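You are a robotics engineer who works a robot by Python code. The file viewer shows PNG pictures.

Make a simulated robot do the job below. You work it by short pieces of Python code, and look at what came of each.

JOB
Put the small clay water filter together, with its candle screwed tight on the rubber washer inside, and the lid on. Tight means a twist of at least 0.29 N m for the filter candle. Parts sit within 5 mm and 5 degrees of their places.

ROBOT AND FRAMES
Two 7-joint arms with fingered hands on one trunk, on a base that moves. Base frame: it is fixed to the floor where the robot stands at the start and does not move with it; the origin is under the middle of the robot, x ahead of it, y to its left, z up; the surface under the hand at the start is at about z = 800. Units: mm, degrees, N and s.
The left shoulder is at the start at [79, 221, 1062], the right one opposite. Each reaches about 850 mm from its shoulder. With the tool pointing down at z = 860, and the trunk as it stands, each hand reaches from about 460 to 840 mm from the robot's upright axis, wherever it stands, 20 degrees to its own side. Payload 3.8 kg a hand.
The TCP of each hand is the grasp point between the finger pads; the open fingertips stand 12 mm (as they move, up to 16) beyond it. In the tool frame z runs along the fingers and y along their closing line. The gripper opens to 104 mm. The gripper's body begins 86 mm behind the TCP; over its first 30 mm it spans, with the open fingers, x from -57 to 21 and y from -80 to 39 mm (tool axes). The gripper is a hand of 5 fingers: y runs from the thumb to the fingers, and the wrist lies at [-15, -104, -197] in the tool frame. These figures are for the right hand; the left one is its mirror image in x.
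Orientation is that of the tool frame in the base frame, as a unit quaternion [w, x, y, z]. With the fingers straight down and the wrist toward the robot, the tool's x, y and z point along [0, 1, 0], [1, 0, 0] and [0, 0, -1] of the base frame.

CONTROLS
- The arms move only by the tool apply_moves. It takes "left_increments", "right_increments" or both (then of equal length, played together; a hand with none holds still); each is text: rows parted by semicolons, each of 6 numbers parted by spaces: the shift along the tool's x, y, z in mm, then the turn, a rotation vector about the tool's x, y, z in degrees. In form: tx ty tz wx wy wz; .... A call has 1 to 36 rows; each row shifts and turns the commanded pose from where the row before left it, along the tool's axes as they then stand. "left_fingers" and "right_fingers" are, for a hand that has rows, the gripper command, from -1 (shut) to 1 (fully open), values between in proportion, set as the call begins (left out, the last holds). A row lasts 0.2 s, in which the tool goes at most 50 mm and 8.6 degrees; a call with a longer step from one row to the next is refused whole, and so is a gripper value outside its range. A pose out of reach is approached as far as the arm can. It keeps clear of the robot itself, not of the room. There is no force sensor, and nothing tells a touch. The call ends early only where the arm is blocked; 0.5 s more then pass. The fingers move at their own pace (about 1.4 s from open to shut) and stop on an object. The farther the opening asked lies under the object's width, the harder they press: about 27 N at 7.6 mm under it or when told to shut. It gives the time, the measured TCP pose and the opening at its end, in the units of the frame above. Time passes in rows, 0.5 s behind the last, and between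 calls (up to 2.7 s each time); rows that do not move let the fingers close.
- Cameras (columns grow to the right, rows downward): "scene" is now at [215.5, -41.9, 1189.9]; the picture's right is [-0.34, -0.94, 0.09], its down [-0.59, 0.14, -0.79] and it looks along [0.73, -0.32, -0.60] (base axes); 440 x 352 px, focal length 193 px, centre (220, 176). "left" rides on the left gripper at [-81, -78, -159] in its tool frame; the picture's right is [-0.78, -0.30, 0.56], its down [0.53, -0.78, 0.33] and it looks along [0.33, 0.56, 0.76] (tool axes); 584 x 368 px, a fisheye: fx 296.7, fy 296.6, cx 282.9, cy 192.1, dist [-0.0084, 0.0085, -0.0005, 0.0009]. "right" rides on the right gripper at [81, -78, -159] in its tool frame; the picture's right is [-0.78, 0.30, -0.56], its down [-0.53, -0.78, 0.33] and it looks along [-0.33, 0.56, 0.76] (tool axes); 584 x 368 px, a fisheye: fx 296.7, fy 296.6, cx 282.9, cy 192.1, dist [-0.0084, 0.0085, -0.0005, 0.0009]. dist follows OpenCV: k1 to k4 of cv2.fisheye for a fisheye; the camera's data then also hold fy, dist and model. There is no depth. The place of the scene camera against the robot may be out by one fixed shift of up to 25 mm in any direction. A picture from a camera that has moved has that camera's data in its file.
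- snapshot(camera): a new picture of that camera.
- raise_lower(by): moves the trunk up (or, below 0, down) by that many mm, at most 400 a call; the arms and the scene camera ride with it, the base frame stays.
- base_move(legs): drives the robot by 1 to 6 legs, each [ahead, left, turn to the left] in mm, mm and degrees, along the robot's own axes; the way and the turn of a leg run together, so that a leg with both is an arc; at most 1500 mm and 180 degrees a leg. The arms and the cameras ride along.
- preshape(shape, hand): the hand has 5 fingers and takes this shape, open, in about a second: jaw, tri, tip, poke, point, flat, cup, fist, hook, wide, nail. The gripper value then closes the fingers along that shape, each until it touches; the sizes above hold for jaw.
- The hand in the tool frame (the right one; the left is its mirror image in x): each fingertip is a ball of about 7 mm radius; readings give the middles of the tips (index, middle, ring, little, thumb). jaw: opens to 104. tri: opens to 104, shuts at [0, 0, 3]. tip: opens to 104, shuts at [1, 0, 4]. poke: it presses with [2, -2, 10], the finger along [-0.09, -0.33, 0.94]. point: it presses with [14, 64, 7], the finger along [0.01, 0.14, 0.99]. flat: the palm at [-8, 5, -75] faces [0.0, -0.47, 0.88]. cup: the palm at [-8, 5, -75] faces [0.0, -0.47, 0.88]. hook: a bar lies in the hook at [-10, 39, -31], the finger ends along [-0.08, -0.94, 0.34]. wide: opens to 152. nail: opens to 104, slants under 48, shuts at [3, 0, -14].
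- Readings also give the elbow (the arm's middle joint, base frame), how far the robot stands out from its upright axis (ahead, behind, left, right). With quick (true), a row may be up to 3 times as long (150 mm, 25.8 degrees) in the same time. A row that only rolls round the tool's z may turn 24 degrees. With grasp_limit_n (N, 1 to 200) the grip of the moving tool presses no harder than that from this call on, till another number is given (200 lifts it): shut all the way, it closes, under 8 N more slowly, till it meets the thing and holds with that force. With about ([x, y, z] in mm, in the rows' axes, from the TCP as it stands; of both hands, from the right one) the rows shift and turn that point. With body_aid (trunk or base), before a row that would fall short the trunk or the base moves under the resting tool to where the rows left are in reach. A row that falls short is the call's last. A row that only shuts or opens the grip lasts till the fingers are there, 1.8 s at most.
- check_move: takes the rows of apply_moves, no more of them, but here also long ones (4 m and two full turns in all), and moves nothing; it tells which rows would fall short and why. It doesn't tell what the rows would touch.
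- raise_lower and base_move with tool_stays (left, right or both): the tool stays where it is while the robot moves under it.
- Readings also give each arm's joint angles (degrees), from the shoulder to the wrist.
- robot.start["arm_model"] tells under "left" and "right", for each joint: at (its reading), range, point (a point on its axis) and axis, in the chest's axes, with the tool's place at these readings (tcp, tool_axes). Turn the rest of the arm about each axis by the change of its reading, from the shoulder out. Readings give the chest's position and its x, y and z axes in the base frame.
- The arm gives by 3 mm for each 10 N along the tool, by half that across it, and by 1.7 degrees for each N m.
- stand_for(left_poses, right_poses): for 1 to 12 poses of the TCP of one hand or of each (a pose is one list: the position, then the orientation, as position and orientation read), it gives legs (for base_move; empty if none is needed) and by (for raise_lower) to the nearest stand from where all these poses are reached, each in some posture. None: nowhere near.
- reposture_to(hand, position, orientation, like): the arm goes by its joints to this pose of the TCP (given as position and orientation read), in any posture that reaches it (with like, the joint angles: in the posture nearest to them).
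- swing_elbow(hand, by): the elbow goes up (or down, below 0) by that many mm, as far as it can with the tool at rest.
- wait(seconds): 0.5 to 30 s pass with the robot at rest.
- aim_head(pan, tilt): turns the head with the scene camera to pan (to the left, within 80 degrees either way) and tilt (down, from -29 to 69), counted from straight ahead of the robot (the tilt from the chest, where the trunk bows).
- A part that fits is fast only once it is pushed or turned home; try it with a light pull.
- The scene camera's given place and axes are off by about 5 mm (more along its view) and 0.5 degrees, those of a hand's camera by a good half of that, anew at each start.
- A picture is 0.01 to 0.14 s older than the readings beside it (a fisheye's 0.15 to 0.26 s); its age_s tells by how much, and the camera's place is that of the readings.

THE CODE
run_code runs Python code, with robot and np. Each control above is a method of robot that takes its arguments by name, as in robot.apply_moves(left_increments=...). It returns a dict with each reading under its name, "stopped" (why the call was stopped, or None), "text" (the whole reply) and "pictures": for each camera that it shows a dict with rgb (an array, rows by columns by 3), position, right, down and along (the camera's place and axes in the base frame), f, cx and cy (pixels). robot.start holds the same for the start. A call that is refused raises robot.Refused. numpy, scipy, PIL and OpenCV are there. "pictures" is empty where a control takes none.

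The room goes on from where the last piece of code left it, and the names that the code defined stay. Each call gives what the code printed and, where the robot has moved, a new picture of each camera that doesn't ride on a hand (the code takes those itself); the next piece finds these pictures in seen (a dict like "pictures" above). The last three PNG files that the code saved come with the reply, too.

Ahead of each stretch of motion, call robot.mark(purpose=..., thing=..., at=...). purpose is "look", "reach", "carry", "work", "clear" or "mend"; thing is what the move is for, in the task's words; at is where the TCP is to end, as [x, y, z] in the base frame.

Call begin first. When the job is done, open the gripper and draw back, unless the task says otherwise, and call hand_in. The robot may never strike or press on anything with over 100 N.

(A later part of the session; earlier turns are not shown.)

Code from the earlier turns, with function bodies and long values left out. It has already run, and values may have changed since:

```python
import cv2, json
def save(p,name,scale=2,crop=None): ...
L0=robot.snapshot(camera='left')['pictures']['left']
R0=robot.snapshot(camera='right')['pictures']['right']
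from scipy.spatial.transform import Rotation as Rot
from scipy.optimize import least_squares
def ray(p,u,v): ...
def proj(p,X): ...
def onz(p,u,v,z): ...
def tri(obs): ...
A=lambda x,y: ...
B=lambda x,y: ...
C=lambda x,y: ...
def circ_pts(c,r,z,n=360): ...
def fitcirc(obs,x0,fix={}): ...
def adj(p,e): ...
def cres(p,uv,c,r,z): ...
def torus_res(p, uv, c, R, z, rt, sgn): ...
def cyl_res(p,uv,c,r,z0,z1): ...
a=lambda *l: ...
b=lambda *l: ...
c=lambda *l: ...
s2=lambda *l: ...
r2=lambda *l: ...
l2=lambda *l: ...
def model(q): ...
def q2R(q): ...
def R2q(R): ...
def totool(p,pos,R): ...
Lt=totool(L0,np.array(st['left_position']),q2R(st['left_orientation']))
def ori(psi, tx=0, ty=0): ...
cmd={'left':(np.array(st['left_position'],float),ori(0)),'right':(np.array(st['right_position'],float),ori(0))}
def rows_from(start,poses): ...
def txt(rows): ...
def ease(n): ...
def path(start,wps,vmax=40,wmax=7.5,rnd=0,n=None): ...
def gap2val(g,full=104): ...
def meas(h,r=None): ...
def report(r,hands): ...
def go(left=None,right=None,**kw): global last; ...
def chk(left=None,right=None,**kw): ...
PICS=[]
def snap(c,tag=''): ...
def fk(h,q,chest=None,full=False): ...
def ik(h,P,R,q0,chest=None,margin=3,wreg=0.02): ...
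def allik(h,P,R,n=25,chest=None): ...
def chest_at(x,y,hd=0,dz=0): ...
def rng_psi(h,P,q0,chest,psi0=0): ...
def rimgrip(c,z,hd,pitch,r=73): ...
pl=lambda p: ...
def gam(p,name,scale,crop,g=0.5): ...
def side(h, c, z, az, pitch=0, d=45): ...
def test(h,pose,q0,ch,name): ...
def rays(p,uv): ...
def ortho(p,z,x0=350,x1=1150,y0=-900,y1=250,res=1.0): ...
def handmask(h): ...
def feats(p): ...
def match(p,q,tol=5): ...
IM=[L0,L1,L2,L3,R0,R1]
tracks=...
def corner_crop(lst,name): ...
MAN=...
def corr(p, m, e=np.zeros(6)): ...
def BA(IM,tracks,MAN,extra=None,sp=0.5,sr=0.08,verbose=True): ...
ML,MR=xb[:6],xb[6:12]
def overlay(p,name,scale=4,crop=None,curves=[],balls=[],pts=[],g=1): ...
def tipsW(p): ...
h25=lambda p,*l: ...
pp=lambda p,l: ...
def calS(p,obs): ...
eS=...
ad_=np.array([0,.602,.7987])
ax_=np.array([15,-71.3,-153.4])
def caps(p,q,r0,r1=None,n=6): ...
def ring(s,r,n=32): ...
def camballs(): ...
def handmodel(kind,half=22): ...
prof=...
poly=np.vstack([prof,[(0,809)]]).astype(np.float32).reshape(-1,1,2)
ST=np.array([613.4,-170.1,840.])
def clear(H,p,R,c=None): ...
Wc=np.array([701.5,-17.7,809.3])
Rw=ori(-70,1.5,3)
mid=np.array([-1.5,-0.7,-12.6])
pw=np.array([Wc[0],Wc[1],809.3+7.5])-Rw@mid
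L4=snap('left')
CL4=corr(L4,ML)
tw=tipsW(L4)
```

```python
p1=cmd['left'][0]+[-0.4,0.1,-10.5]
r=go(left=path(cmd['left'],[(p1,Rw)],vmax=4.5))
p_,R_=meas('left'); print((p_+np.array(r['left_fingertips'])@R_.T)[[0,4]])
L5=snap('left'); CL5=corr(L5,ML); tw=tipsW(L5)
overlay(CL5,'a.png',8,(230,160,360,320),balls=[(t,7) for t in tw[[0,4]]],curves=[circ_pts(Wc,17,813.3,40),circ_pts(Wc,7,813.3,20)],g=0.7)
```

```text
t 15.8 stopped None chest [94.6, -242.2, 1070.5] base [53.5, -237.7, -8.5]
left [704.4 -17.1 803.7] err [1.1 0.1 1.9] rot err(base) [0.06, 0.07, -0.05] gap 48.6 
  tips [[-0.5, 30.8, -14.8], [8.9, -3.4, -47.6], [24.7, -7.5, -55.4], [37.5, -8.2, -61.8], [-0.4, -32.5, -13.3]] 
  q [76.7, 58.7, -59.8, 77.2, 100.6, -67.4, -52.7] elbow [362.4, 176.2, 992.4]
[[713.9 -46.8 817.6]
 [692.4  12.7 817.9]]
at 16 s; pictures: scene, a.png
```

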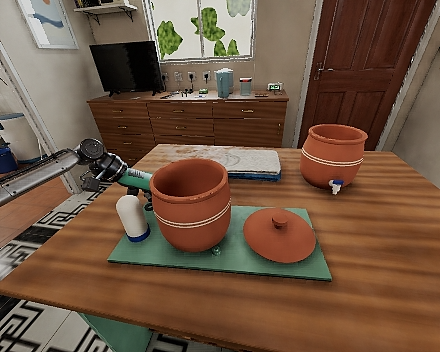

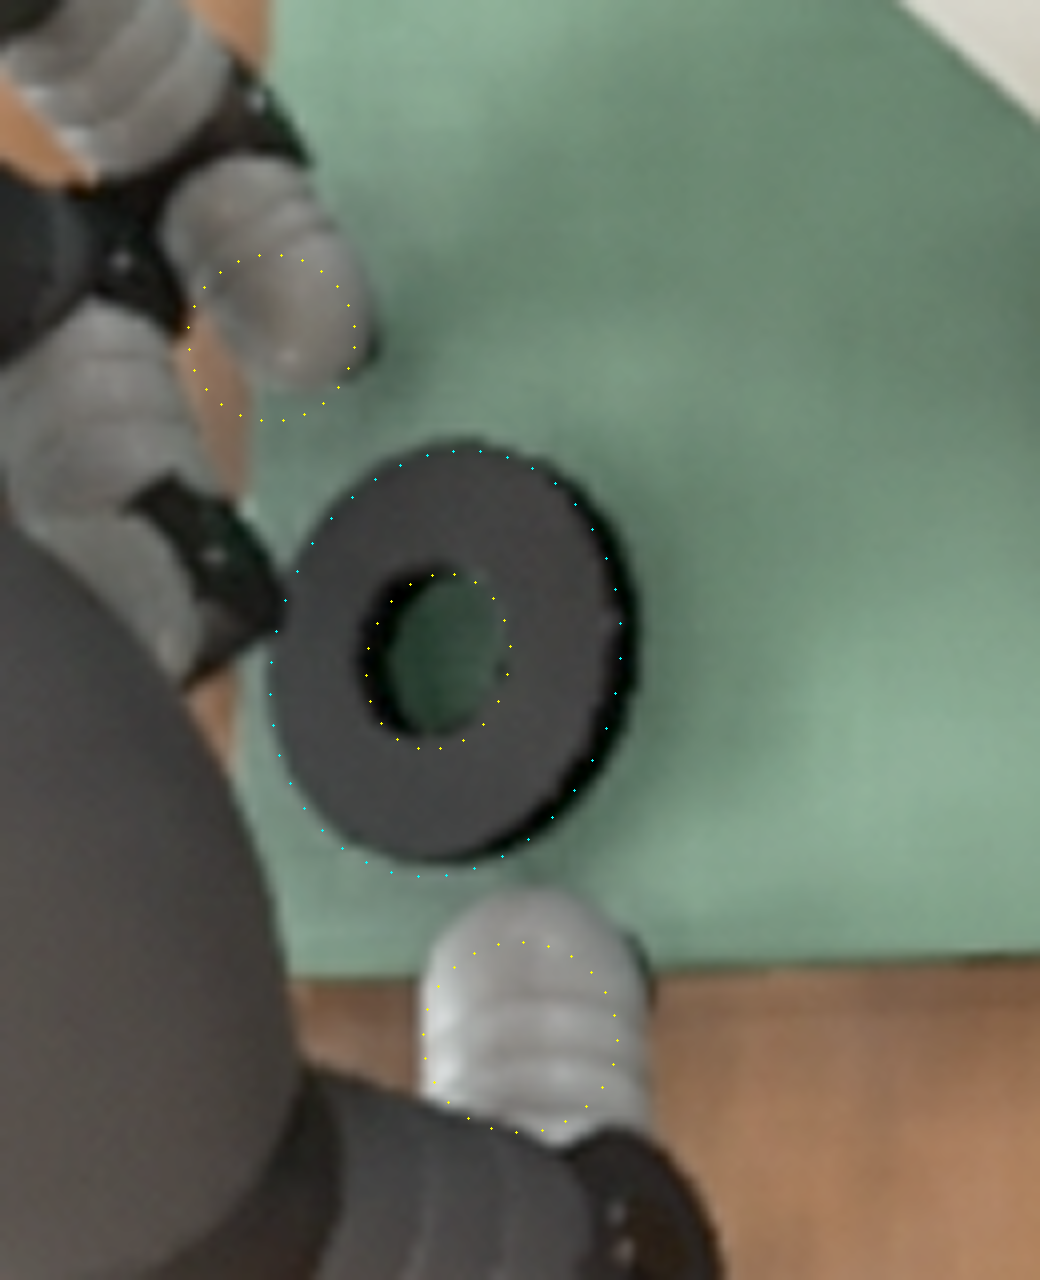

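```python
def shift(p,q,box):
    x0,y0,x1,y1=box; g=lambda z:cv2.cvtColor(z['rgb'],cv2.COLOR_RGB2GRAY).astype('f4')
    T=g(p)[y0:y1,x0:x1]; w=np.array([[1,0,x0],[0,1,y0]],'f4')
    m=cv2.matchTemplate(g(q)[max(y0-14,0):y1+14,max(x0-14,0):x1+14],T,cv2.TM_CCOEFF_NORMED); _,_,_,loc=cv2.minMaxLoc(m)
    w[0,2]=max(x0-14,0)+loc[0]; w[1,2]=max(y0-14,0)+loc[1]
    try: cc,w=cv2.findTransformECC(T,g(q),w,cv2.MOTION_TRANSLATION,(3,100,1e-6),None,1)
    except cv2.error: cc=-1
    return np.round(w[:,2]-[x0,y0],2).tolist(),round(cc,3)
print('L4->L5 hole',shift(L4,L5,(280,229,307,258)),'thumb',shift(L4,L5,(290,288,318,316)),'index',shift(L4,L5,(240,168,268,196)))
r=go(left=[(cmd['left'][0]+[0,0,-2],Rw)])
L6=snap('left')
print('L5->L6 hole',shift(L5,L6,(271,226,298,256)),'thumb',shift(L5,L6,(290,288,318,316)),'index',shift(L5,L6,(240,168,268,196)))
print(proj(CL5,Wc+[0,0,2])-proj(CL5,Wc+[0,0,0]))
gam(L6,'a.png',8,(230,160,360,320),0.7)
```

```text
L4->L5 hole ([-8.78, -2.64], 0.917) thumb ([-0.02, 0.05], 0.996) index ([-0.09, 0.1], 0.986)
t 16.2 stopped None chest [95.4, -243.9, 1071.1] base [53.5, -237.7, -8.5]
left [704.6 -17.4 803.5] err [ 1.3 -0.2  3.7] rot err(base) [-0.26, -0.1, -0.08] gap 48.1 
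  tips [[-0.7, 29.5, -15.1], [8.9, -3.4, -47.6], [24.7, -7.5, -55.4], [37.5, -8.2, -61.8], [-0.4, -32.5, -13.3]] 
  q [76.6, 58.7, -59.7, 77.0, 100.7, -67.3, -52.8] elbow [362.4, 176.2, 992.4]
L5->L6 hole ([-0.64, 0.23], 0.979) thumb ([0.03, -0.02], 0.999) index ([-0.03, -0.02], 0.998)
[[-1.8 -0.5]]
at 16 s; pictures: scene, a.png
```

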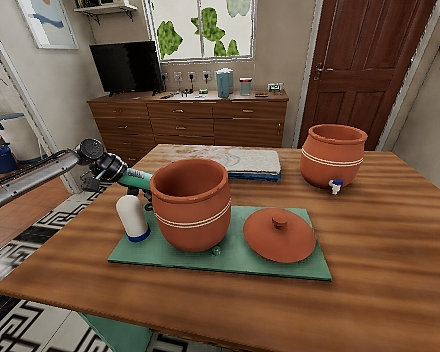

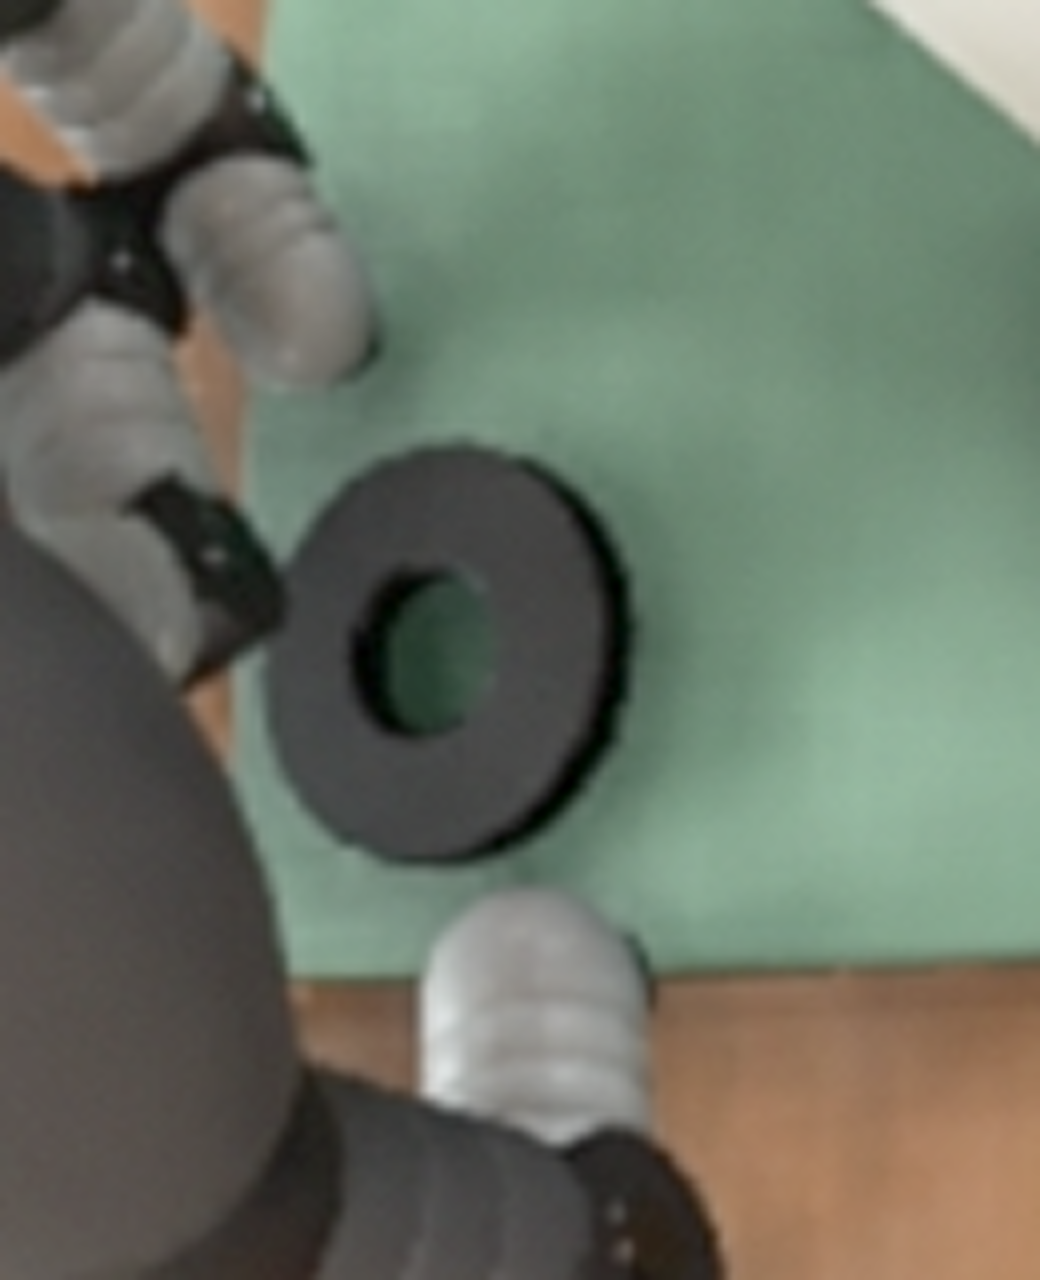

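```python
p1=cmd['left'][0].copy(); p1[2]=802.8
r=go(left=[(p1,Rw)]*8,left_fingers=-1,grasp_limit_n=5)
L7=snap('left'); gam(L7,'a.png',8,(230,160,360,320),0.7)
```

```text
t 18.3 stopped None chest [95.6, -243.8, 1071.0] base [53.5, -237.7, -8.5]
left [704.3 -17.  803.9] err [1.  0.2 1.1] rot err(base) [0.06, 0.07, -0.19] gap 26.4 
  tips [[-2.1, 20.4, -13.7], [10.0, -2.6, -53.3], [25.3, -6.7, -60.8], [36.1, -7.9, -67.2], [-1.8, -22.3, -15.1]] 
  q [76.8, 58.6, -59.8, 77.0, 100.5, -67.6, -52.6] elbow [364.7, 176.9, 996.0]
at 18 s; pictures: scene, a.png
```

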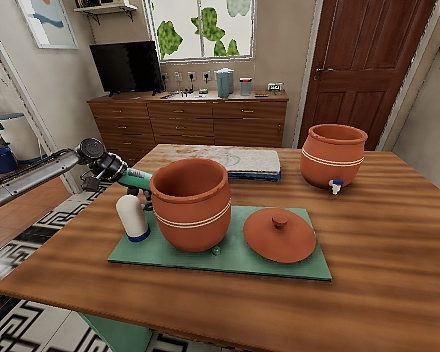

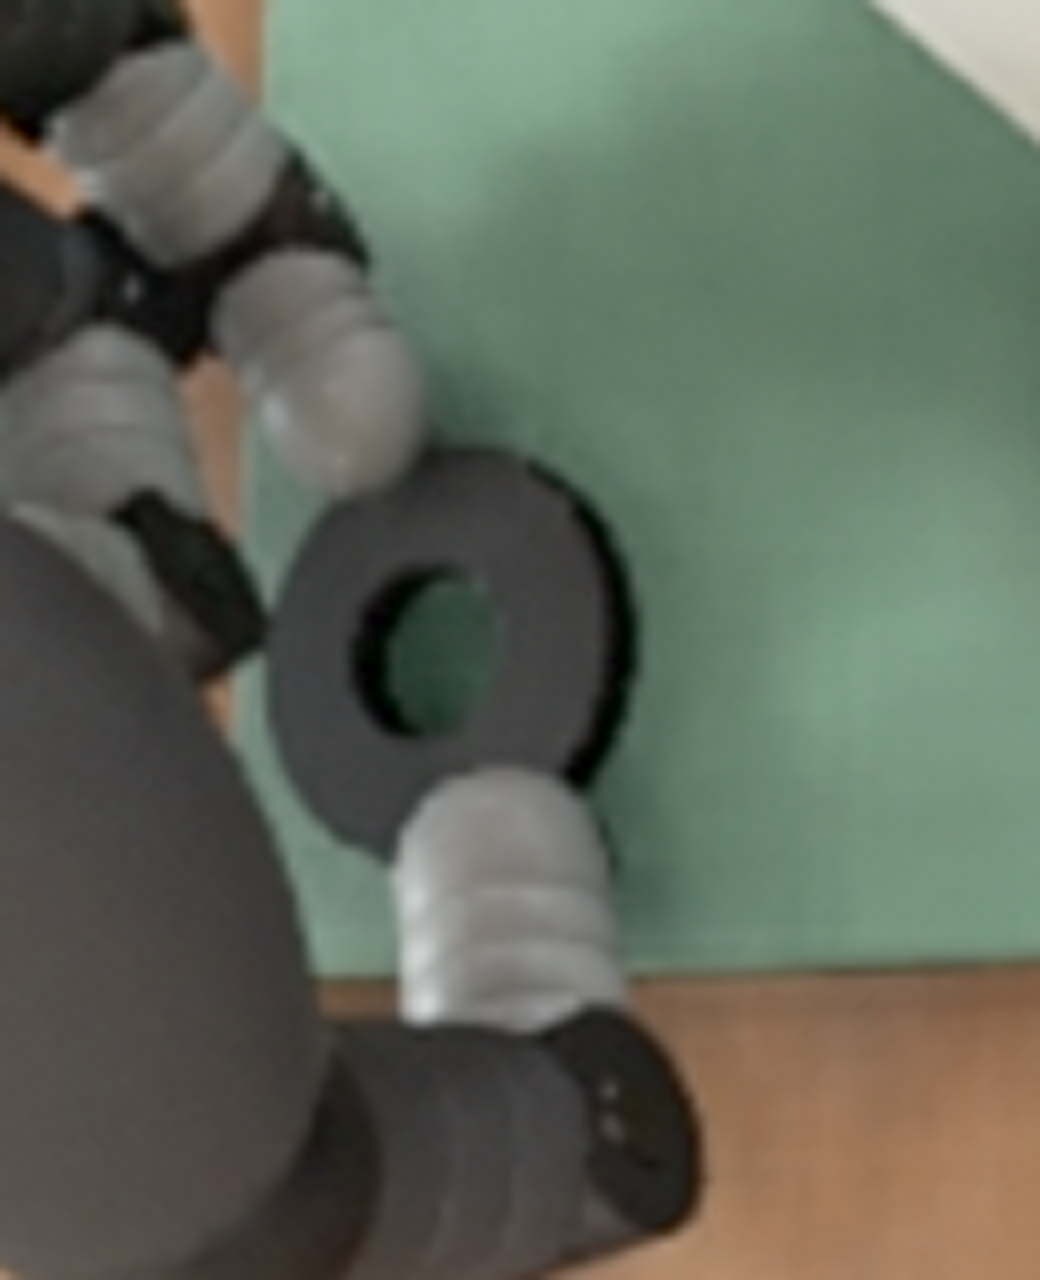

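```python
robot.mark(purpose='carry',thing='rubber washer',at=[613,-170,832])
p1=cmd['left'][0].copy()
r=go(left=[(p1+[0,0,dz],Rw) for dz in (4,12,20,28)])
L8=snap('left'); gam(L8,'a.png',8,(230,160,360,320),0.7)
print('hole',shift(L7,L8,(271,226,298,256)),'thumb',shift(L7,L8,(283,270,305,287)))
```

```text
t 19.6 stopped None chest [95.9, -244.2, 1072.2] base [53.5, -237.7, -8.5]
left [703.  -18.3 830.4] err [-0.3 -1.1 -0.4] rot err(base) [0.06, 0.07, -0.19] gap 26.0 
  tips [[-2.1, 20.4, -13.7], [9.3, -1.7, -57.5], [25.4, -5.5, -63.0], [36.2, -6.0, -69.5], [-2.1, -21.4, -13.4]] 
  q [78.9, 59.1, -58.6, 78.1, 100.3, -70.6, -50.7] elbow [359.8, 180.0, 1001.9]
hole ([-5.19, 12.89], 0.518) thumb ([-0.02, -0.52], 0.969)
at 20 s; pictures: scene, a.png
```

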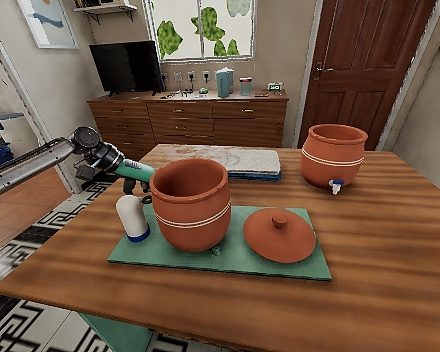

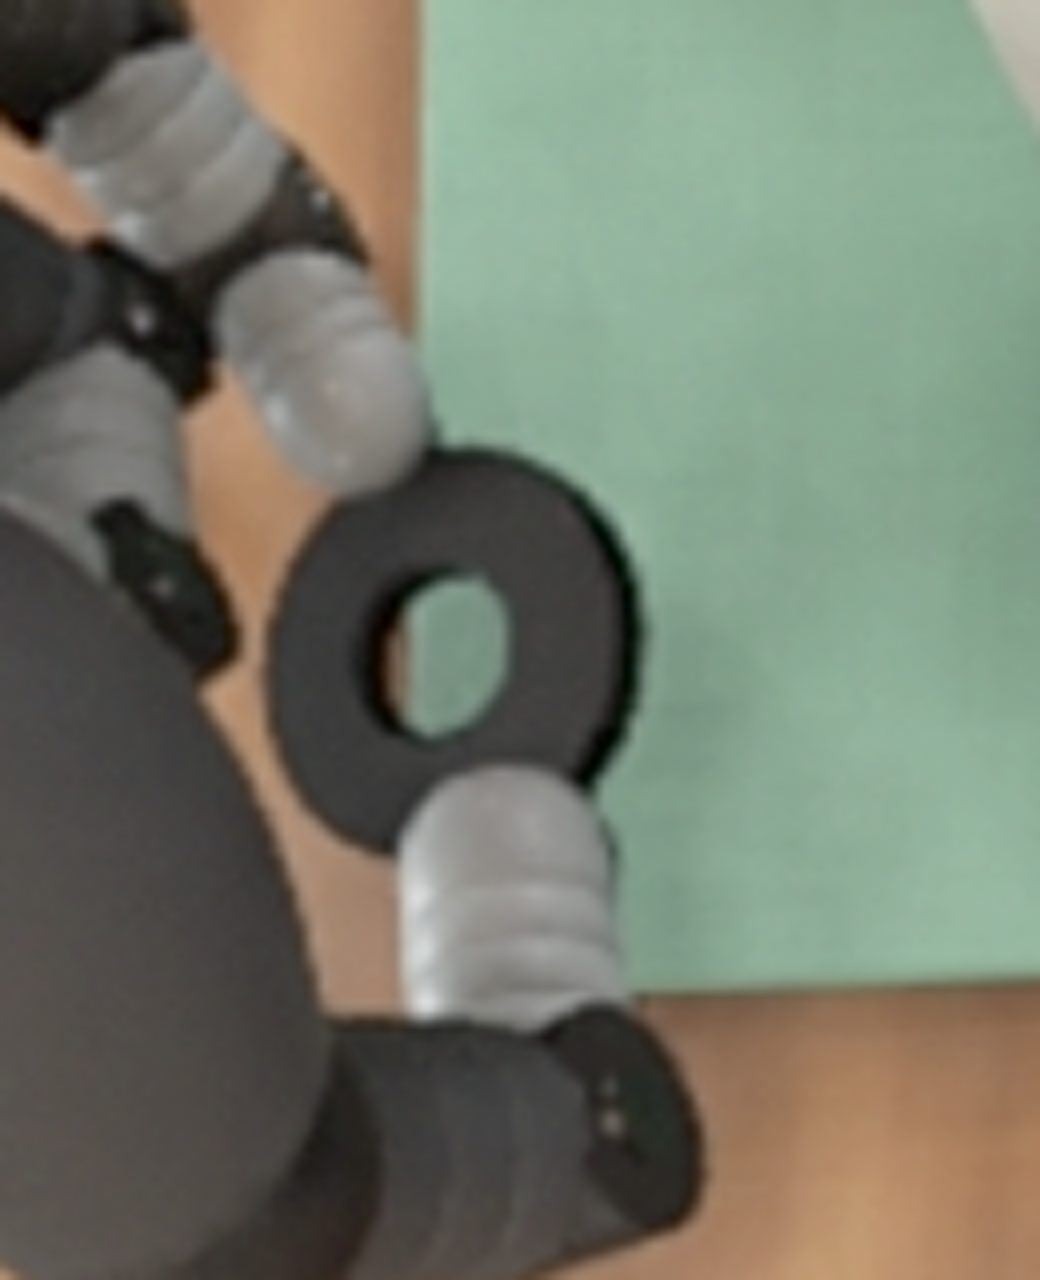

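```python
Rin=ori(-70,11,6)
pth=path(cmd['left'],[(np.array([698,-26,965.]),ori(-70,4,4)),(np.array([668,-80,1005.]),ori(-70,8,5)),(np.array([612,-167,992.]),Rin)],vmax=32,rnd=0.9)
Hn=handmodel('nail',21)
print([min(clear(Hn,p,R).values()) for p,R in pth])
r=chk(left=pth+[(np.array([612,-167,831.]),Rin)])
r=go(left=pth)
L9=snap('left'); S4=snap('scene'); gam(L9,'a.png',2.5,None,0.8); gam(L9,'b.png',8,(250,180,400,320),0.7)
CS=adj(S4,eS); Tp,TR=L9['tool']
overlay(CS,'c.png',9,(100,30,250,190),balls=[(Tp+TR@np.array(c_,float),r_) for k in ('index','thumb','curl') for c_,r_ in Hn[k][::5]],g=0.6)
```

```text
[47, 45, 46, 43, 44, 39, 33, 34, 37, 38, 40, 36]
every row is in reach
left fingertips at the last pose, as now bent (base frame): [[617.0, -189.0, 841.0], [618.0, -175.0, 888.0], [632.0, -167.0, 896.0], [643.0, -164.0, 903.0], [602.0, -151.0, 849.0]]
t 22.3 stopped None chest [96.5, -244.1, 1069.7] base [53.5, -237.7, -8.5]
left [ 612.1 -168.   993.3] err [ 0.1 -1.   1.3] rot err(base) [0.07, -0.0, -0.07] gap 26.0 
  tips [[-2.1, 20.4, -13.7], [9.3, -1.7, -57.5], [25.7, -5.3, -63.2], [36.2, -6.0, -69.5], [-1.3, -22.1, -14.8]] 
  q [101.0, 47.3, -61.3, 99.1, 91.1, -89.9, -11.9] elbow [415.2, 133.6, 1059.7]
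at 22 s; pictures: scene, a.png, b.png, c.png
```

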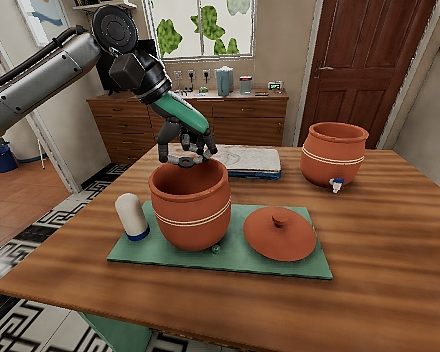

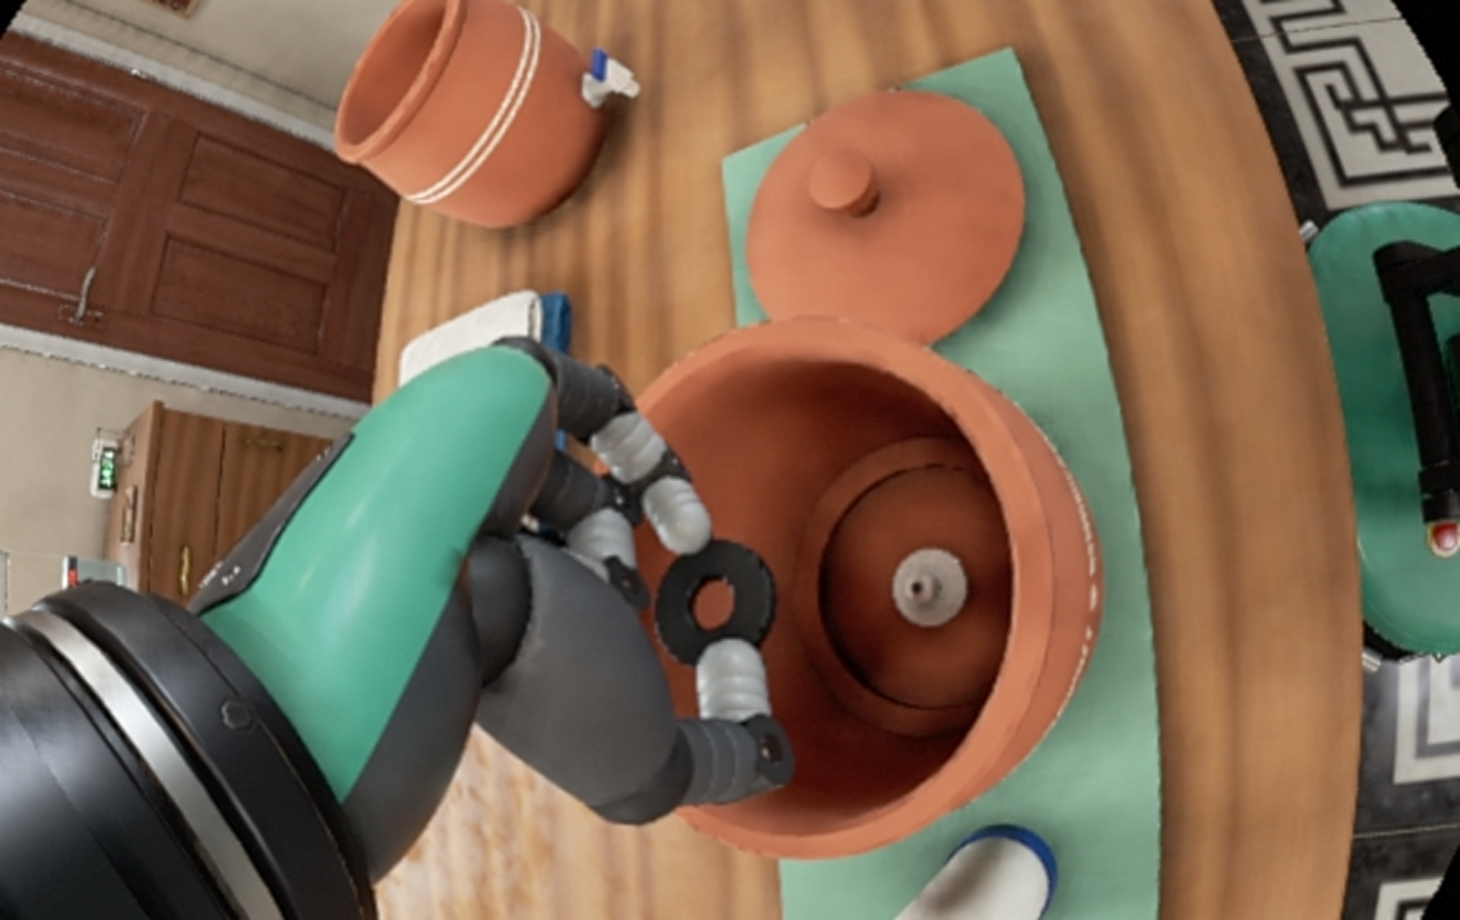

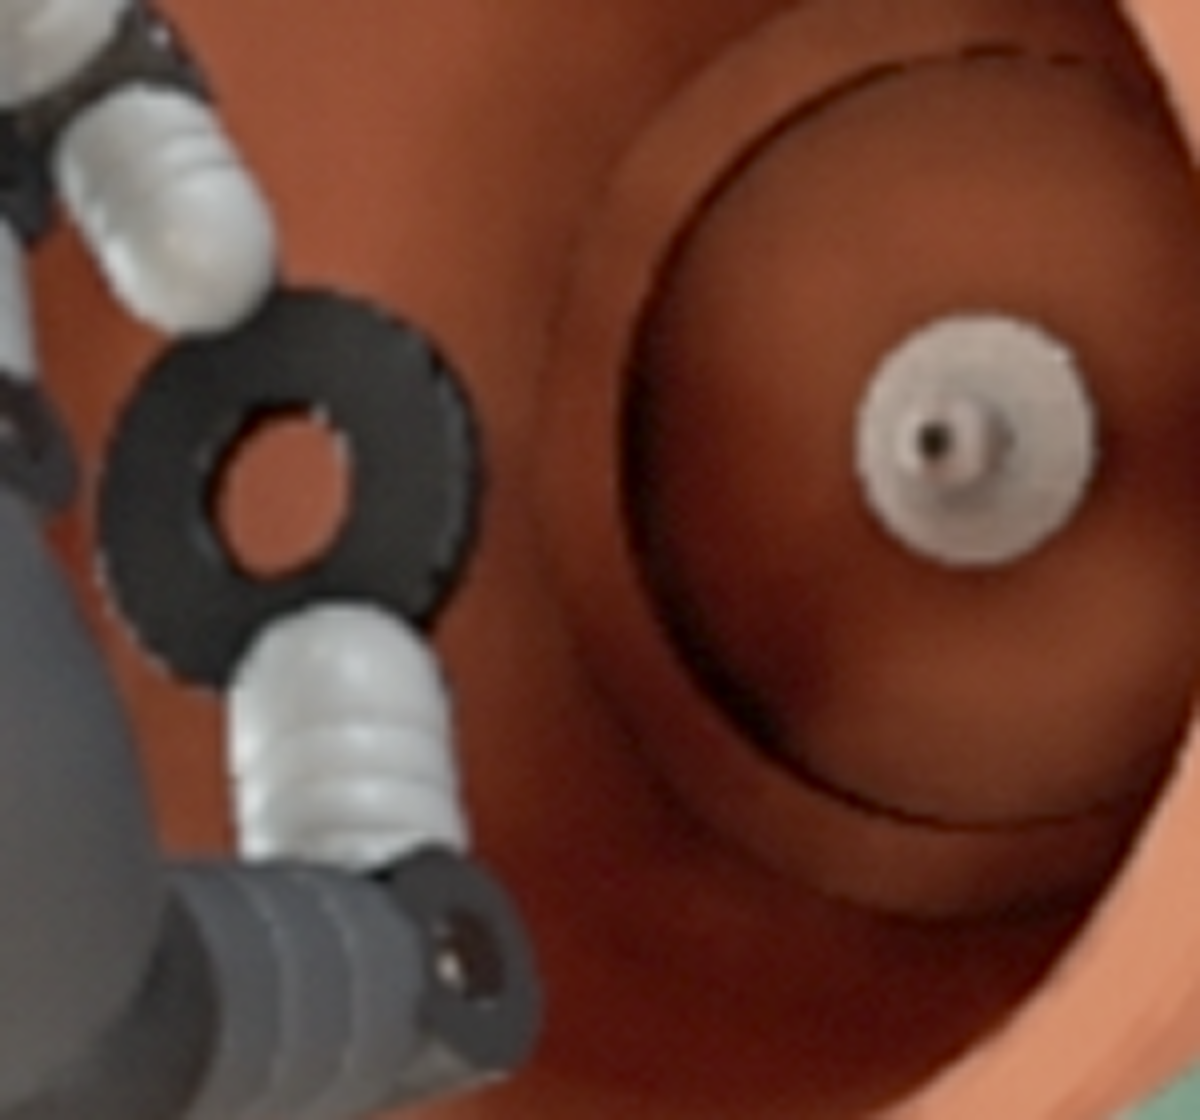

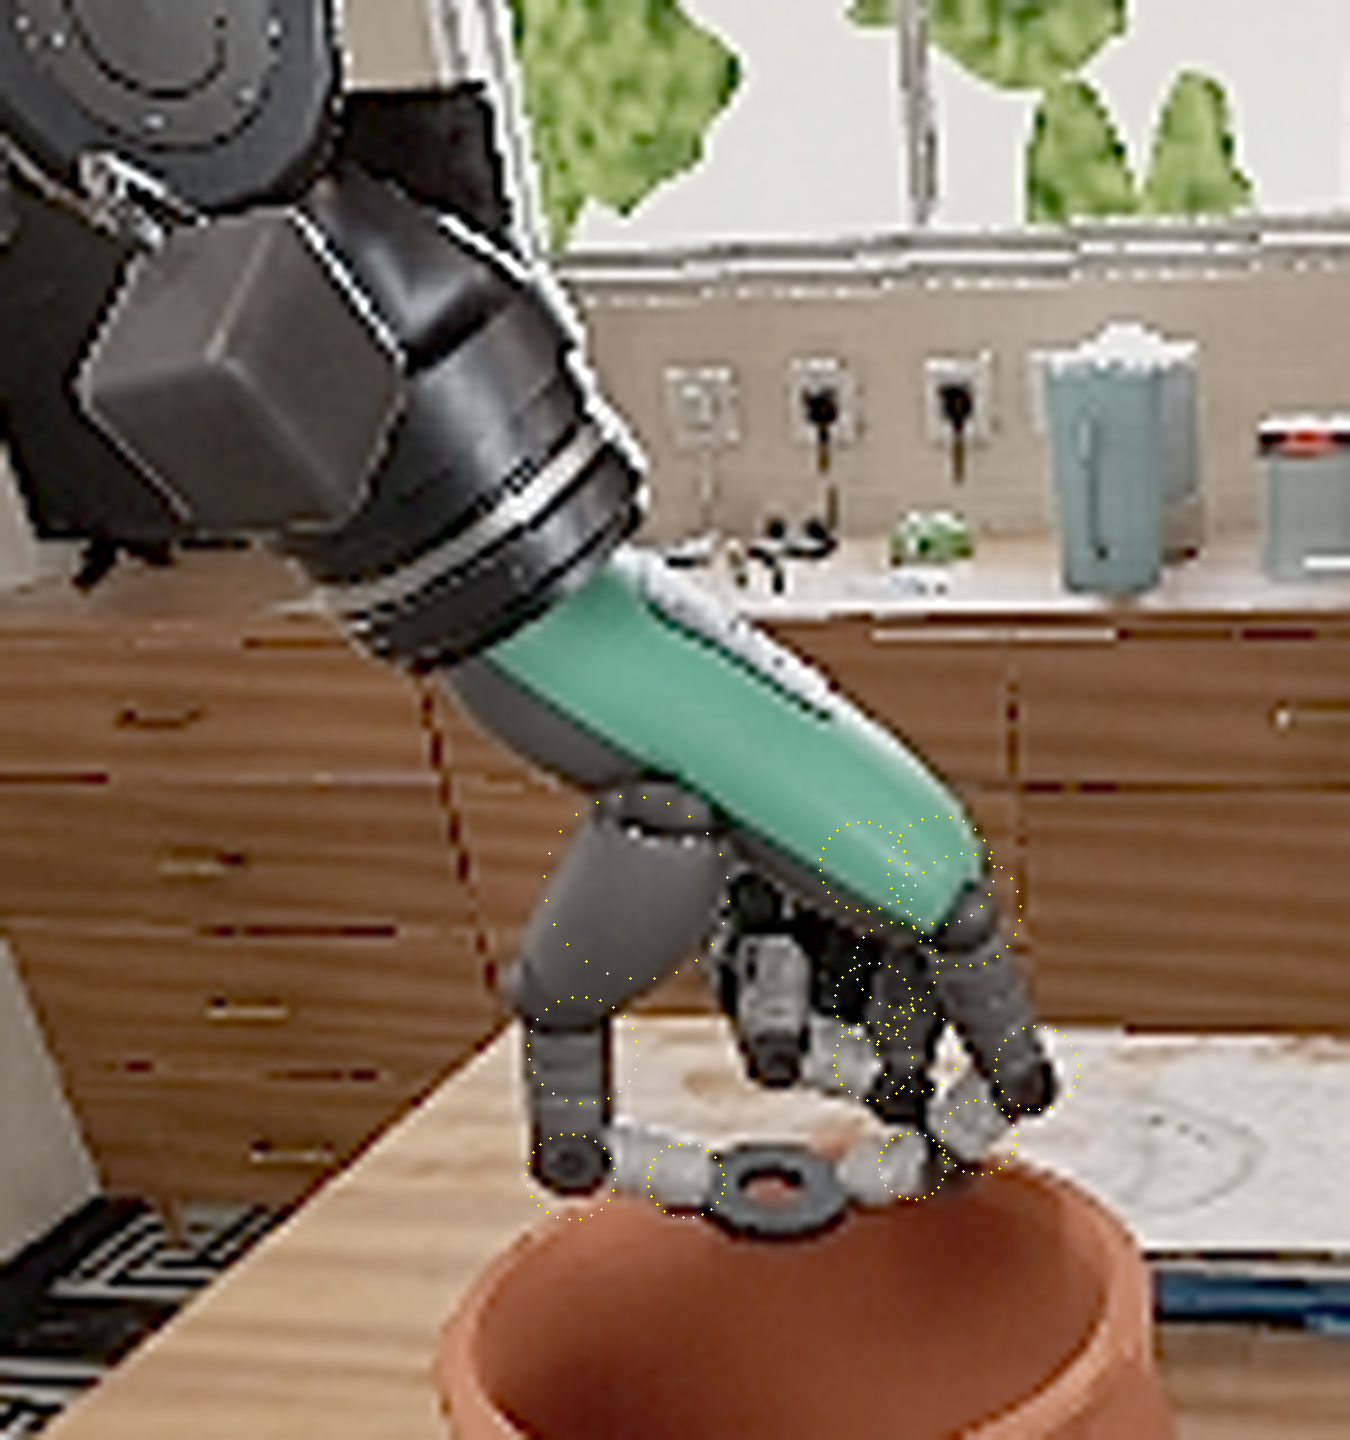

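```python
from scipy.ndimage import map_coordinates,gaussian_filter
def edges_radial(p,c_uv,r0,r1,angs,chan=None,sign=1,sig=0.6):
    im=p['rgb'].astype(float); g=im.mean(2) if chan is None else im@np.array(chan,float); g=gaussian_filter(g,sig); out=[]
    rr=np.arange(r0,r1,0.1)
    for a_ in np.radians(angs):
        u=c_uv[0]+rr*np.cos(a_); v=c_uv[1]+rr*np.sin(a_); s=map_coordinates(g,[v-0.5,u-0.5],order=3,mode='nearest'); d=np.gradient(s)*sign; i=d.argmax()
        if 1<i<len(rr)-2: out.append((u[i],v[i]))
    return np.array(out)
def disc(c,n,r,k=360):
    e1=np.cross(n,[0,1.,0]); e1/=np.linalg.norm(e1); e2=np.cross(n,e1); t=np.linspace(0,2*np.pi,k,endpoint=False)
    return c+r*(np.outer(np.cos(t),e1)+np.outer(np.sin(t),e2))
def sdist(P,uv):
    # signed distance of pixels from the closed curve P (outside positive)
    cc=P.mean(0); out=[]
    for q in uv:
        i=np.argmin(((P-q)**2).sum(1)); t=P[(i+1)%len(P)]-P[i-1]; n=np.array([t[1],-t[0]])/np.linalg.norm(t)
        if n@(P[i]-cc)<0: n=-n
        out.append(n@(q-P[i]))
    return np.array(out)
def wres(cam,c,n,ro,ri,t,eo,ei):
    so=np.minimum(*[sdist(proj(cam,disc(c+s*n*t/2,n,ro)),eo) for s in(1,-1)]); si=np.maximum(*[sdist(proj(cam,disc(c+s*n*t/2,n,ri)),ei) for s in(1,-1)])
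    return np.r_[so,si]
eo4=edges_radial(L4,(295,244.2),17,29,np.r_[0:70:8,110:360:8]); ei4=edges_radial(L4,(295,244.2),4,13,np.r_[0:360:15],sign=-1)
s=least_squares(lambda q:wres(CL4,np.array([q[0],q[1],811.3]),np.array([0,0,1.]),q[2],q[3],q[4],eo4,ei4),[701.5,-17.7,17,7,4],loss='soft_l1',f_scale=.3); print('on mat',s.x.round(2).tolist(),np.std(s.fun)); WD=s.x[2:]
def toolcam(p,m): 
    # camera in the true tool frame: nominal mount plus mount error
    q=dict(p); q['position']=NOMP[p['cam']]+m[:3]; Rm=Rot.from_rotvec(np.radians(m[3:])).as_matrix()
    for k in('right','down','along'): q[k]=Rm@NOMA[p['cam']][k]
    return q
NOMP={};NOMA={}
for h in('left','right'):
    T=[totool(p,*p['tool']) for p in [L0,R0]+PICS if p.get('cam')==h]; NOMP[h]=np.mean([t['position'] for t in T],0)
    M=np.array([np.mean([t[k] for t in T],0) for k in('right','down','along')]); U,_,V=np.linalg.svd(M); M=U@V; NOMA[h]=dict(zip(('right','down','along'),M)); print(h,NOMP[h],np.std([t['position'] for t in T],0))
TL=toolcam(L9,ML)
def fitwasher(p,chan=(1,0,0),hole=True):
    eo=edges_radial(p,(286.5,241.3),18,30,np.r_[0:42:6,115:236:6,275:360:6],chan); ei=edges_radial(p,(285.6,241.6),4,13,np.r_[0:360:15],chan,sign=-1) if hole else np.zeros((0,2))
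    def f(q):
        n=np.array([np.tan(np.radians(q[3])),np.tan(np.radians(q[4])),1]); n/=np.linalg.norm(n); return wres(TL,q[:3],n,*WD,eo,ei)
    s=least_squares(f,[-1.5,-1,-7,0,0],loss='soft_l1',f_scale=.3); print('washer in tool',s.x.round(2).tolist(),round(np.std(s.fun),2)); return s.x
w8=fitwasher(L8,(1,1,0)); w9=fitwasher(L9)
eo=edges_radial(L7,(286.5,241.3),18,30,np.r_[0:42:6,115:160:6,210:236:6,275:360:6],(0,1,0))
print('L7 from known place',L7['tool'][1].T@(np.array([*s.x[:2],811.3])-L7['tool'][0]), 'normal',L7['tool'][1].T@np.array([0,0,-1.])*57.3)
ef=edges_radial(L9,(372,235),11,20,np.r_[0:360:12],sign=-1); print(ef.mean(0))
gam(L9,'a.png',24,(350,213,394,257),1.0)
```

```text
on mat [701.52, -18.07, 16.9, 6.35, 3.05] 0.7093882488024874
left [ -82.   -79.  -160.1] [0.8 1.  0.5]
right [  80.7  -78.8 -160.1] [0.7 0.6 0.7]
washer in tool [-1.25, -0.9, -7.82, 1.38, 2.55] 0.2
washer in tool [-0.49, 0.08, -6.32, 4.81, 3.93] 0.29
L7 from known place [-2.6 -0.1 -7.5] normal [-2.9  1.6 57.2]
[372. 235.]
at 22 s; pictures: a.png
```

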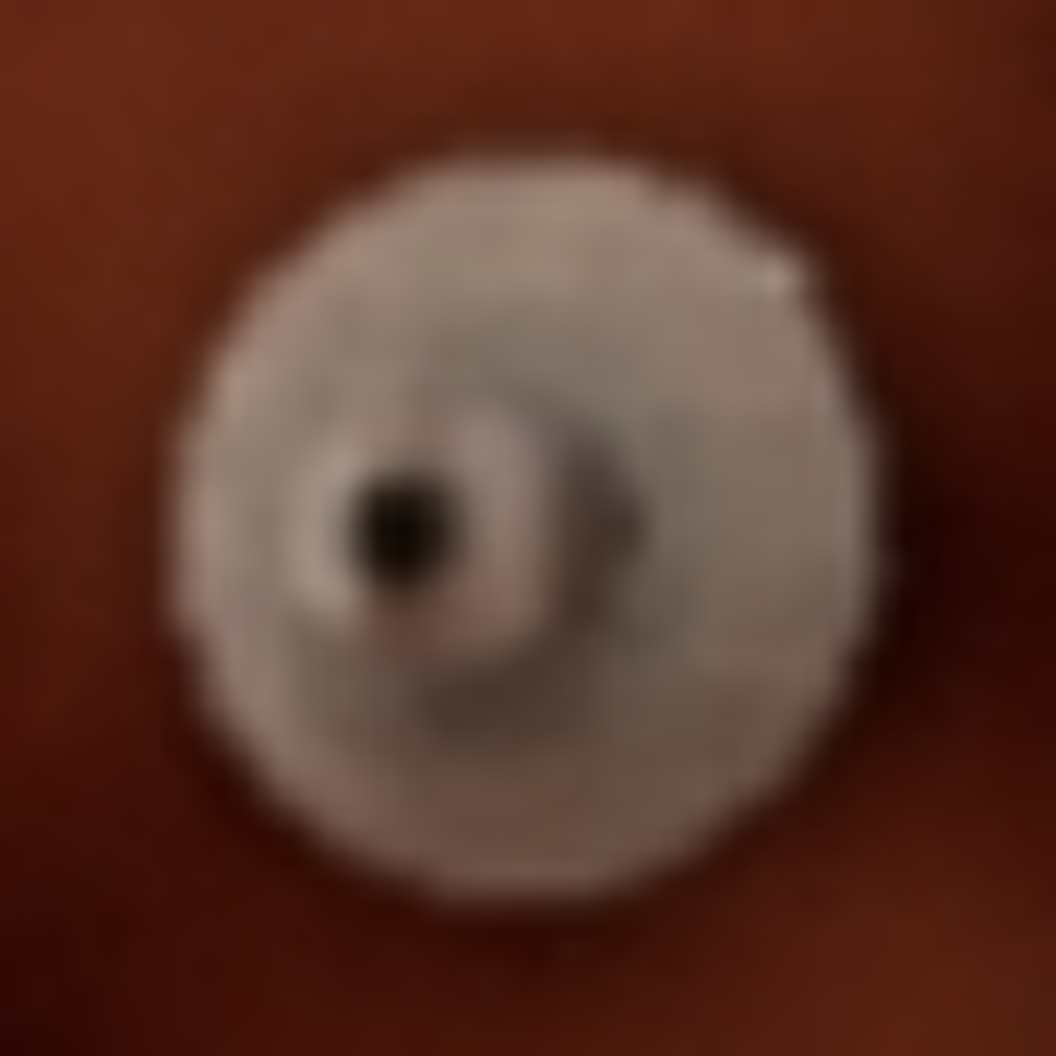

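```python
def fixtool(p):
    # tool pose that goes with the picture's own camera data
    M=np.array([p[k] for k in('right','down','along')]); N=np.array([NOMA[p['cam']][k] for k in('right','down','along')]); U,_,V=np.linalg.svd(M.T@N); R=U@V
    return p['position']-R@NOMP[p['cam']],R
for p in (L4,L5,L6,L7,L8,L9): print(fixtool(p)[0],p['tool'][0],p['cmd'][0])
def addimg(p):
    IM.append(p); j=len(IM)-1; n=0
    for i in range(j):
        ms=match(IM[i],p); n+=len(ms); tracks.extend([([(i,IM[i]['kp'][a_]),(j,p['kp'][b_])],X,1.0) for a_,b_,X in ms if np.linalg.norm(X-p['tool'][0])>70])
    print('matches',n); return j
j=addimg(L9)
MAN['ST'].append((j,(366.8,235.1))); MAN['FC']=[(0,(491.7,218.9)),(j,(372,235)),(1,(339.3,352.5))]
MAN['FR'].append((j,(288.6,63.4))); MAN['NR'].append((j,(404.6,18.6))); MAN['K'].append((j,(336.3,72)))
j=addimg(L4); MAN['W'].append((j,(295.2,244.2))); MAN['FL'].append((j,(268.4,283.2)))
corner_crop([o for k in MAN for o in MAN[k] if o[0]>=6]+MAN['FC'],'a.png')
xb,CAM,PT=BA(IM,tracks,MAN,sp=0.7,sr=0.1)
```

```text
[704.2 -18.6 812. ] [703.5 -17.6 811.5] [703.7 -17.3 812.3]
[703.6 -18.6 803.8] [704.4 -17.1 803.7] [703.3 -17.2 801.8]
[704.8 -17.7 803.5] [704.6 -17.4 803.5] [703.3 -17.2 799.8]
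[703.1 -19.3 804. ] [704.3 -17.  803.9] [703.3 -17.2 802.8]
[703.2 -17.6 830.8] [703.  -18.3 830.4] [703.3 -17.2 830.8]
[ 611.7 -166.9  993.3] [ 612.1 -168.   993.3] [ 612. -167.  992.]
matches 141
matches 114
mount L [2.76, -1.9, 2.12, -0.13, 0.37, 0.33] +- [0.75, 0.88, 1.97, 0.09, 0.08, 0.11]
mount R [-1.38, -4.46, 2.12, 0.39, 0.52, 0.12] +- [1.36, 1.2, 2.03, 0.12, 0.12, 0.12]
shots [[-0.38, 0.44, 0.96, 0.06, 0.07, -0.07], [0.37, -0.71, -0.92, -0.01, -0.03, 0.07], [-1.03, -0.31, -0.78, 0.04, 0.05, 0.03], [-0.02, -0.51, 0.91, 0.14, 0.03, 0.02], [-0.31, 0.03, -0.53, 0.04, -0.03, -0.1], [0.05, -0.11, 0.41, 0.03, 0.07, 0.09], [1.22, 0.82, -0.14, -0.19, -0.1, -0.02], [0.11, 0.35, 0.07, -0.03, 0.02, -0.08]]
median px 0.12779370043123803 extra []
FL [727.7   6.6 805.5] +- [0.9 0.8 2. ] [[0.0, 0.3], [0.1, -0.1], [-0.0, -0.1], [-0.1, 0.1]]
NL [528.1  22.9 805.5] +- [0.9 0.9 2. ] [[-0.9, -0.0], [-0.3, -0.0], [0.1, -0.3], [-0.6, 0.0]]
FR [ 689.2 -463.5  805.6] +- [1.1 1.1 2.1] [[-0.6, 0.3], [0.1, 0.2], [-0.5, -0.2], [0.0, 0.5], [0.2, 0.4], [-0.3, 0.4]]
NR [ 489.4 -447.1  805.5] +- [1.1 1.1 2. ] [[0.0, 0.2], [-0.0, -0.0], [0.1, 0.2], [0.0, -0.1], [-0.1, 0.1]]
W [700.9 -16.7 809.2] +- [1.  0.9 2.3] [[-0.2, 0.3], [-0.1, -0.2], [-0.1, -0.1], [0.1, 0.1]]
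K [ 597.1 -365.4  862.1] +- [0.9 1.  2.1] [[-0.0, 0.0], [-0.2, -0.1], [-0.2, 0.5], [-0.6, -0.2]]
ST [ 612.9 -169.9  837.7] +- [0.9 0.8 2.3] [[0.1, 0.0], [0.1, 0.0], [-0.1, 0.1]]
FC [ 612.  -169.5  821.2] +- [0.9 0.9 2.4] [[0.2, -0.2], [0.1, 0.2], [0.1, -0.0]]
at 22 s; pictures: a.png
```

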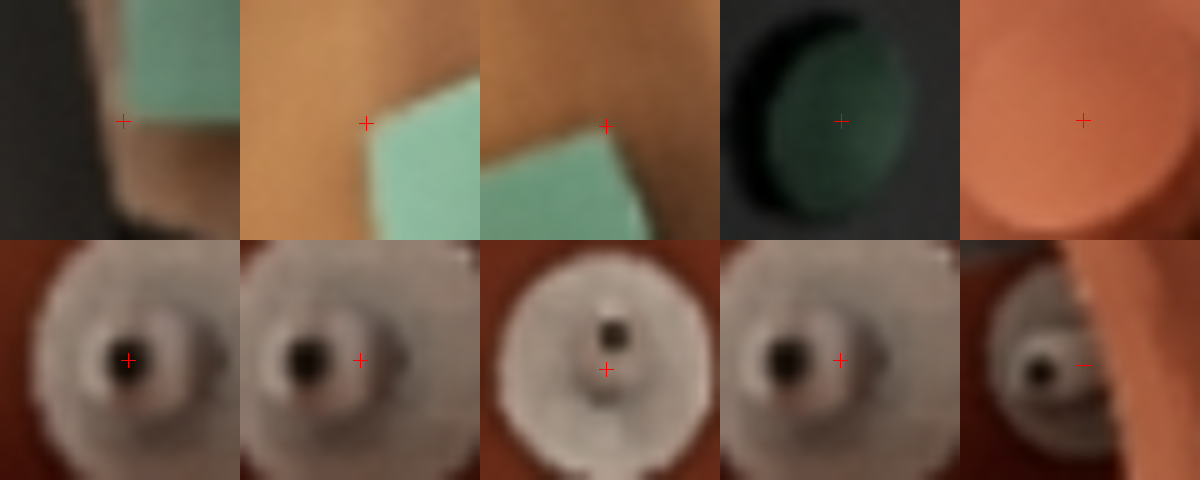

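```python
import inspect
def BA2(IM,tracks,MAN,zmat=809.4,**kw):
    # tie the mount's z error so that the mat lies at the touched height
    z0=[0.0]
    for it in range(3):
        x,cs,P=BA(IM,tracks,MAN,extra=lambda m:[(m[2]-z0[0])/0.05],verbose=(it==2),**kw); z0[0]+=P['FL'][2]-zmat
    return x,cs,P
xb,CAM,PT=BA2(IM,tracks,MAN,sp=0.7,sr=0.1); ML,MR=xb[:6],xb[6:12]
TL=toolcam(L9,ML); w8=fitwasher(L8,(1,1,0)); w9=fitwasher(L9)
ST=np.r_[PT['ST'][:2]*.6+PT['FC'][:2]*.4,PT['ST'][2]]; print('ST',ST)
CL9=CAM[6]
print('rim inner',fitcirc(h25(CL9,(965,435),(1005,520),(1015,600),(990,690),(920,780),(830,830),(730,815))+pp(CAM[0],a((1020,785),(850,828),(660,775),(530,640)))+h25(CAM[3],(606,55),(665,95),(780,70),(900,12)),[613,-170,970,70]))
print('step',fitcirc([(CL9,250+x/8,180+y/8) for x,y in[(618,440),(700,175),(1000,45),(690,690),(850,805),(1000,830)]]+pp(CAM[0],a((800,440),(990,640),(625,535),(935,800))),[613,-170,830,55]))
Rin=ori(-70,11,4.5); wt=np.array([-1.0,-0.6,-7.4])
Hn['index']=[(c_+[0,-2,0],r_) for c_,r_ in Hn['index']]
for zw in (990,970,950,930,910,890,870,855,845,839):
    best=[]
    for dx in range(-8,9,2):
        for dy in range(-8,9,2):
            best.append((min(clear(Hn,np.array([ST[0]+dx,ST[1]+dy,zw])-Rin@wt,Rin).values())-0.1*np.hypot(dx,dy),dx,dy))
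    print(zw,clear(Hn,np.array([ST[0],ST[1],zw])-Rin@wt,Rin),max(best))
```

```text
mount L [2.54, -2.22, -2.08, -0.12, 0.39, 0.32] +- [0.74, 0.86, 0.05, 0.09, 0.08, 0.11]
mount R [-1.65, -4.82, -1.57, 0.37, 0.53, 0.11] +- [1.35, 1.19, 0.98, 0.12, 0.12, 0.12]
shots [[-0.41, 0.45, 1.02, 0.06, 0.06, -0.08], [0.41, -0.76, -1.0, -0.01, -0.04, 0.06], [-1.09, -0.5, -0.82, 0.04, 0.05, 0.03], [-0.05, -0.67, 0.86, 0.14, 0.04, 0.02], [-0.36, 0.03, -0.4, 0.04, -0.04, -0.1], [0.08, -0.14, 0.49, 0.03, 0.07, 0.09], [1.25, 1.23, -0.17, -0.18, -0.1, -0.01], [0.18, 0.37, 0.02, -0.03, 0.02, -0.08]]
median px 0.12904270531596315 extra [0.1]
FL [727.5   6.7 809.4] +- [0.9 0.8 0.9] [[-0.0, 0.3], [0.0, -0.1], [-0.0, -0.1], [-0.1, 0.1]]
NL [527.7  23.  809.4] +- [0.9 0.9 0.9] [[-0.9, 0.0], [-0.3, -0.0], [0.0, -0.3], [-0.6, 0.0]]
FR [ 689.  -463.5  809.5] +- [1.1 1.1 0.9] [[-0.6, 0.4], [0.1, 0.2], [-0.5, -0.2], [0.0, 0.5], [0.2, 0.4], [-0.3, 0.5]]
NR [ 489.1 -447.3  809.4] +- [1.1 1.1 0.9] [[0.0, 0.1], [-0.0, -0.0], [0.1, 0.3], [0.0, -0.1], [-0.1, 0.1]]
W [700.7 -16.6 813.1] +- [1.  0.9 1.3] [[-0.2, 0.3], [-0.1, -0.2], [-0.1, -0.1], [0.1, 0.1]]
K [ 596.9 -365.6  866.1] +- [0.9 1.  1. ] [[0.0, 0.0], [-0.2, -0.1], [-0.2, 0.5], [-0.6, -0.1]]
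ST [ 612.6 -170.   841.8] +- [0.9 0.8 1.3] [[0.1, 0.0], [0.1, 0.0], [-0.1, 0.1]]
FC [ 611.6 -169.6  825.3] +- [0.9 0.9 1.4] [[0.2, -0.2], [0.1, 0.2], [0.1, -0.0]]
washer in tool [-1.0, -2.24, -9.7, 1.39, 2.61] 0.2
washer in tool [-0.24, -1.26, -8.2, 4.82, 3.99] 0.29
ST [ 612.2 -169.8  841.8]
rim inner (array([ 612.6, -170.3,  970.7,   70.9]), 1.31)
step (array([ 612.1, -170.1,  831.3,   56.3]), 0.6)
990 {'flange': 135, 'cam': 166, 'palm': 77, 'curl': 47, 'index': 30, 'thumb': 35} (np.float64(32.6), 0, 4)
970 {'flange': 115, 'cam': 146, 'palm': 58, 'curl': 31, 'index': 17, 'thumb': 22} (np.float64(19.552786404500043), 2, 4)
950 {'flange': 95, 'cam': 127, 'palm': 40, 'curl': 19, 'index': 5, 'thumb': 19} (np.float64(11.175378874876468), 2, 8)
930 {'flange': 76, 'cam': 108, 'palm': 23, 'curl': 7, 'index': 4, 'thumb': 20} (np.float64(10.367544467966324), -2, 6)
910 {'flange': 56, 'cam': 89, 'palm': 13, 'curl': 6, 'index': 7, 'thumb': 23} (np.float64(13.151471862576143), -6, 6)
890 {'flange': 37, 'cam': 72, 'palm': 5, 'curl': 5, 'index': 9, 'thumb': 24} (np.float64(13.105572809000083), -8, 4)
870 {'flange': 20, 'cam': 55, 'palm': 6, 'curl': 6, 'index': 10, 'thumb': 25} (np.float64(15.0), -8, 6)
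855 {'flange': 12, 'cam': 42, 'palm': 8, 'curl': 8, 'index': 10, 'thumb': 24} (np.float64(10.6), -4, 0)
845 {'flange': 8, 'cam': 33, 'palm': 9, 'curl': 9, 'index': 9, 'thumb': 23} (np.float64(8.0), 0, 0)
839 {'flange': 5, 'cam': 27, 'palm': 10, 'curl': 10, 'index': 8, 'thumb': 20} (np.float64(5.8), 2, 0)
at 22 s; pictures: none, as the robot has not moved
```

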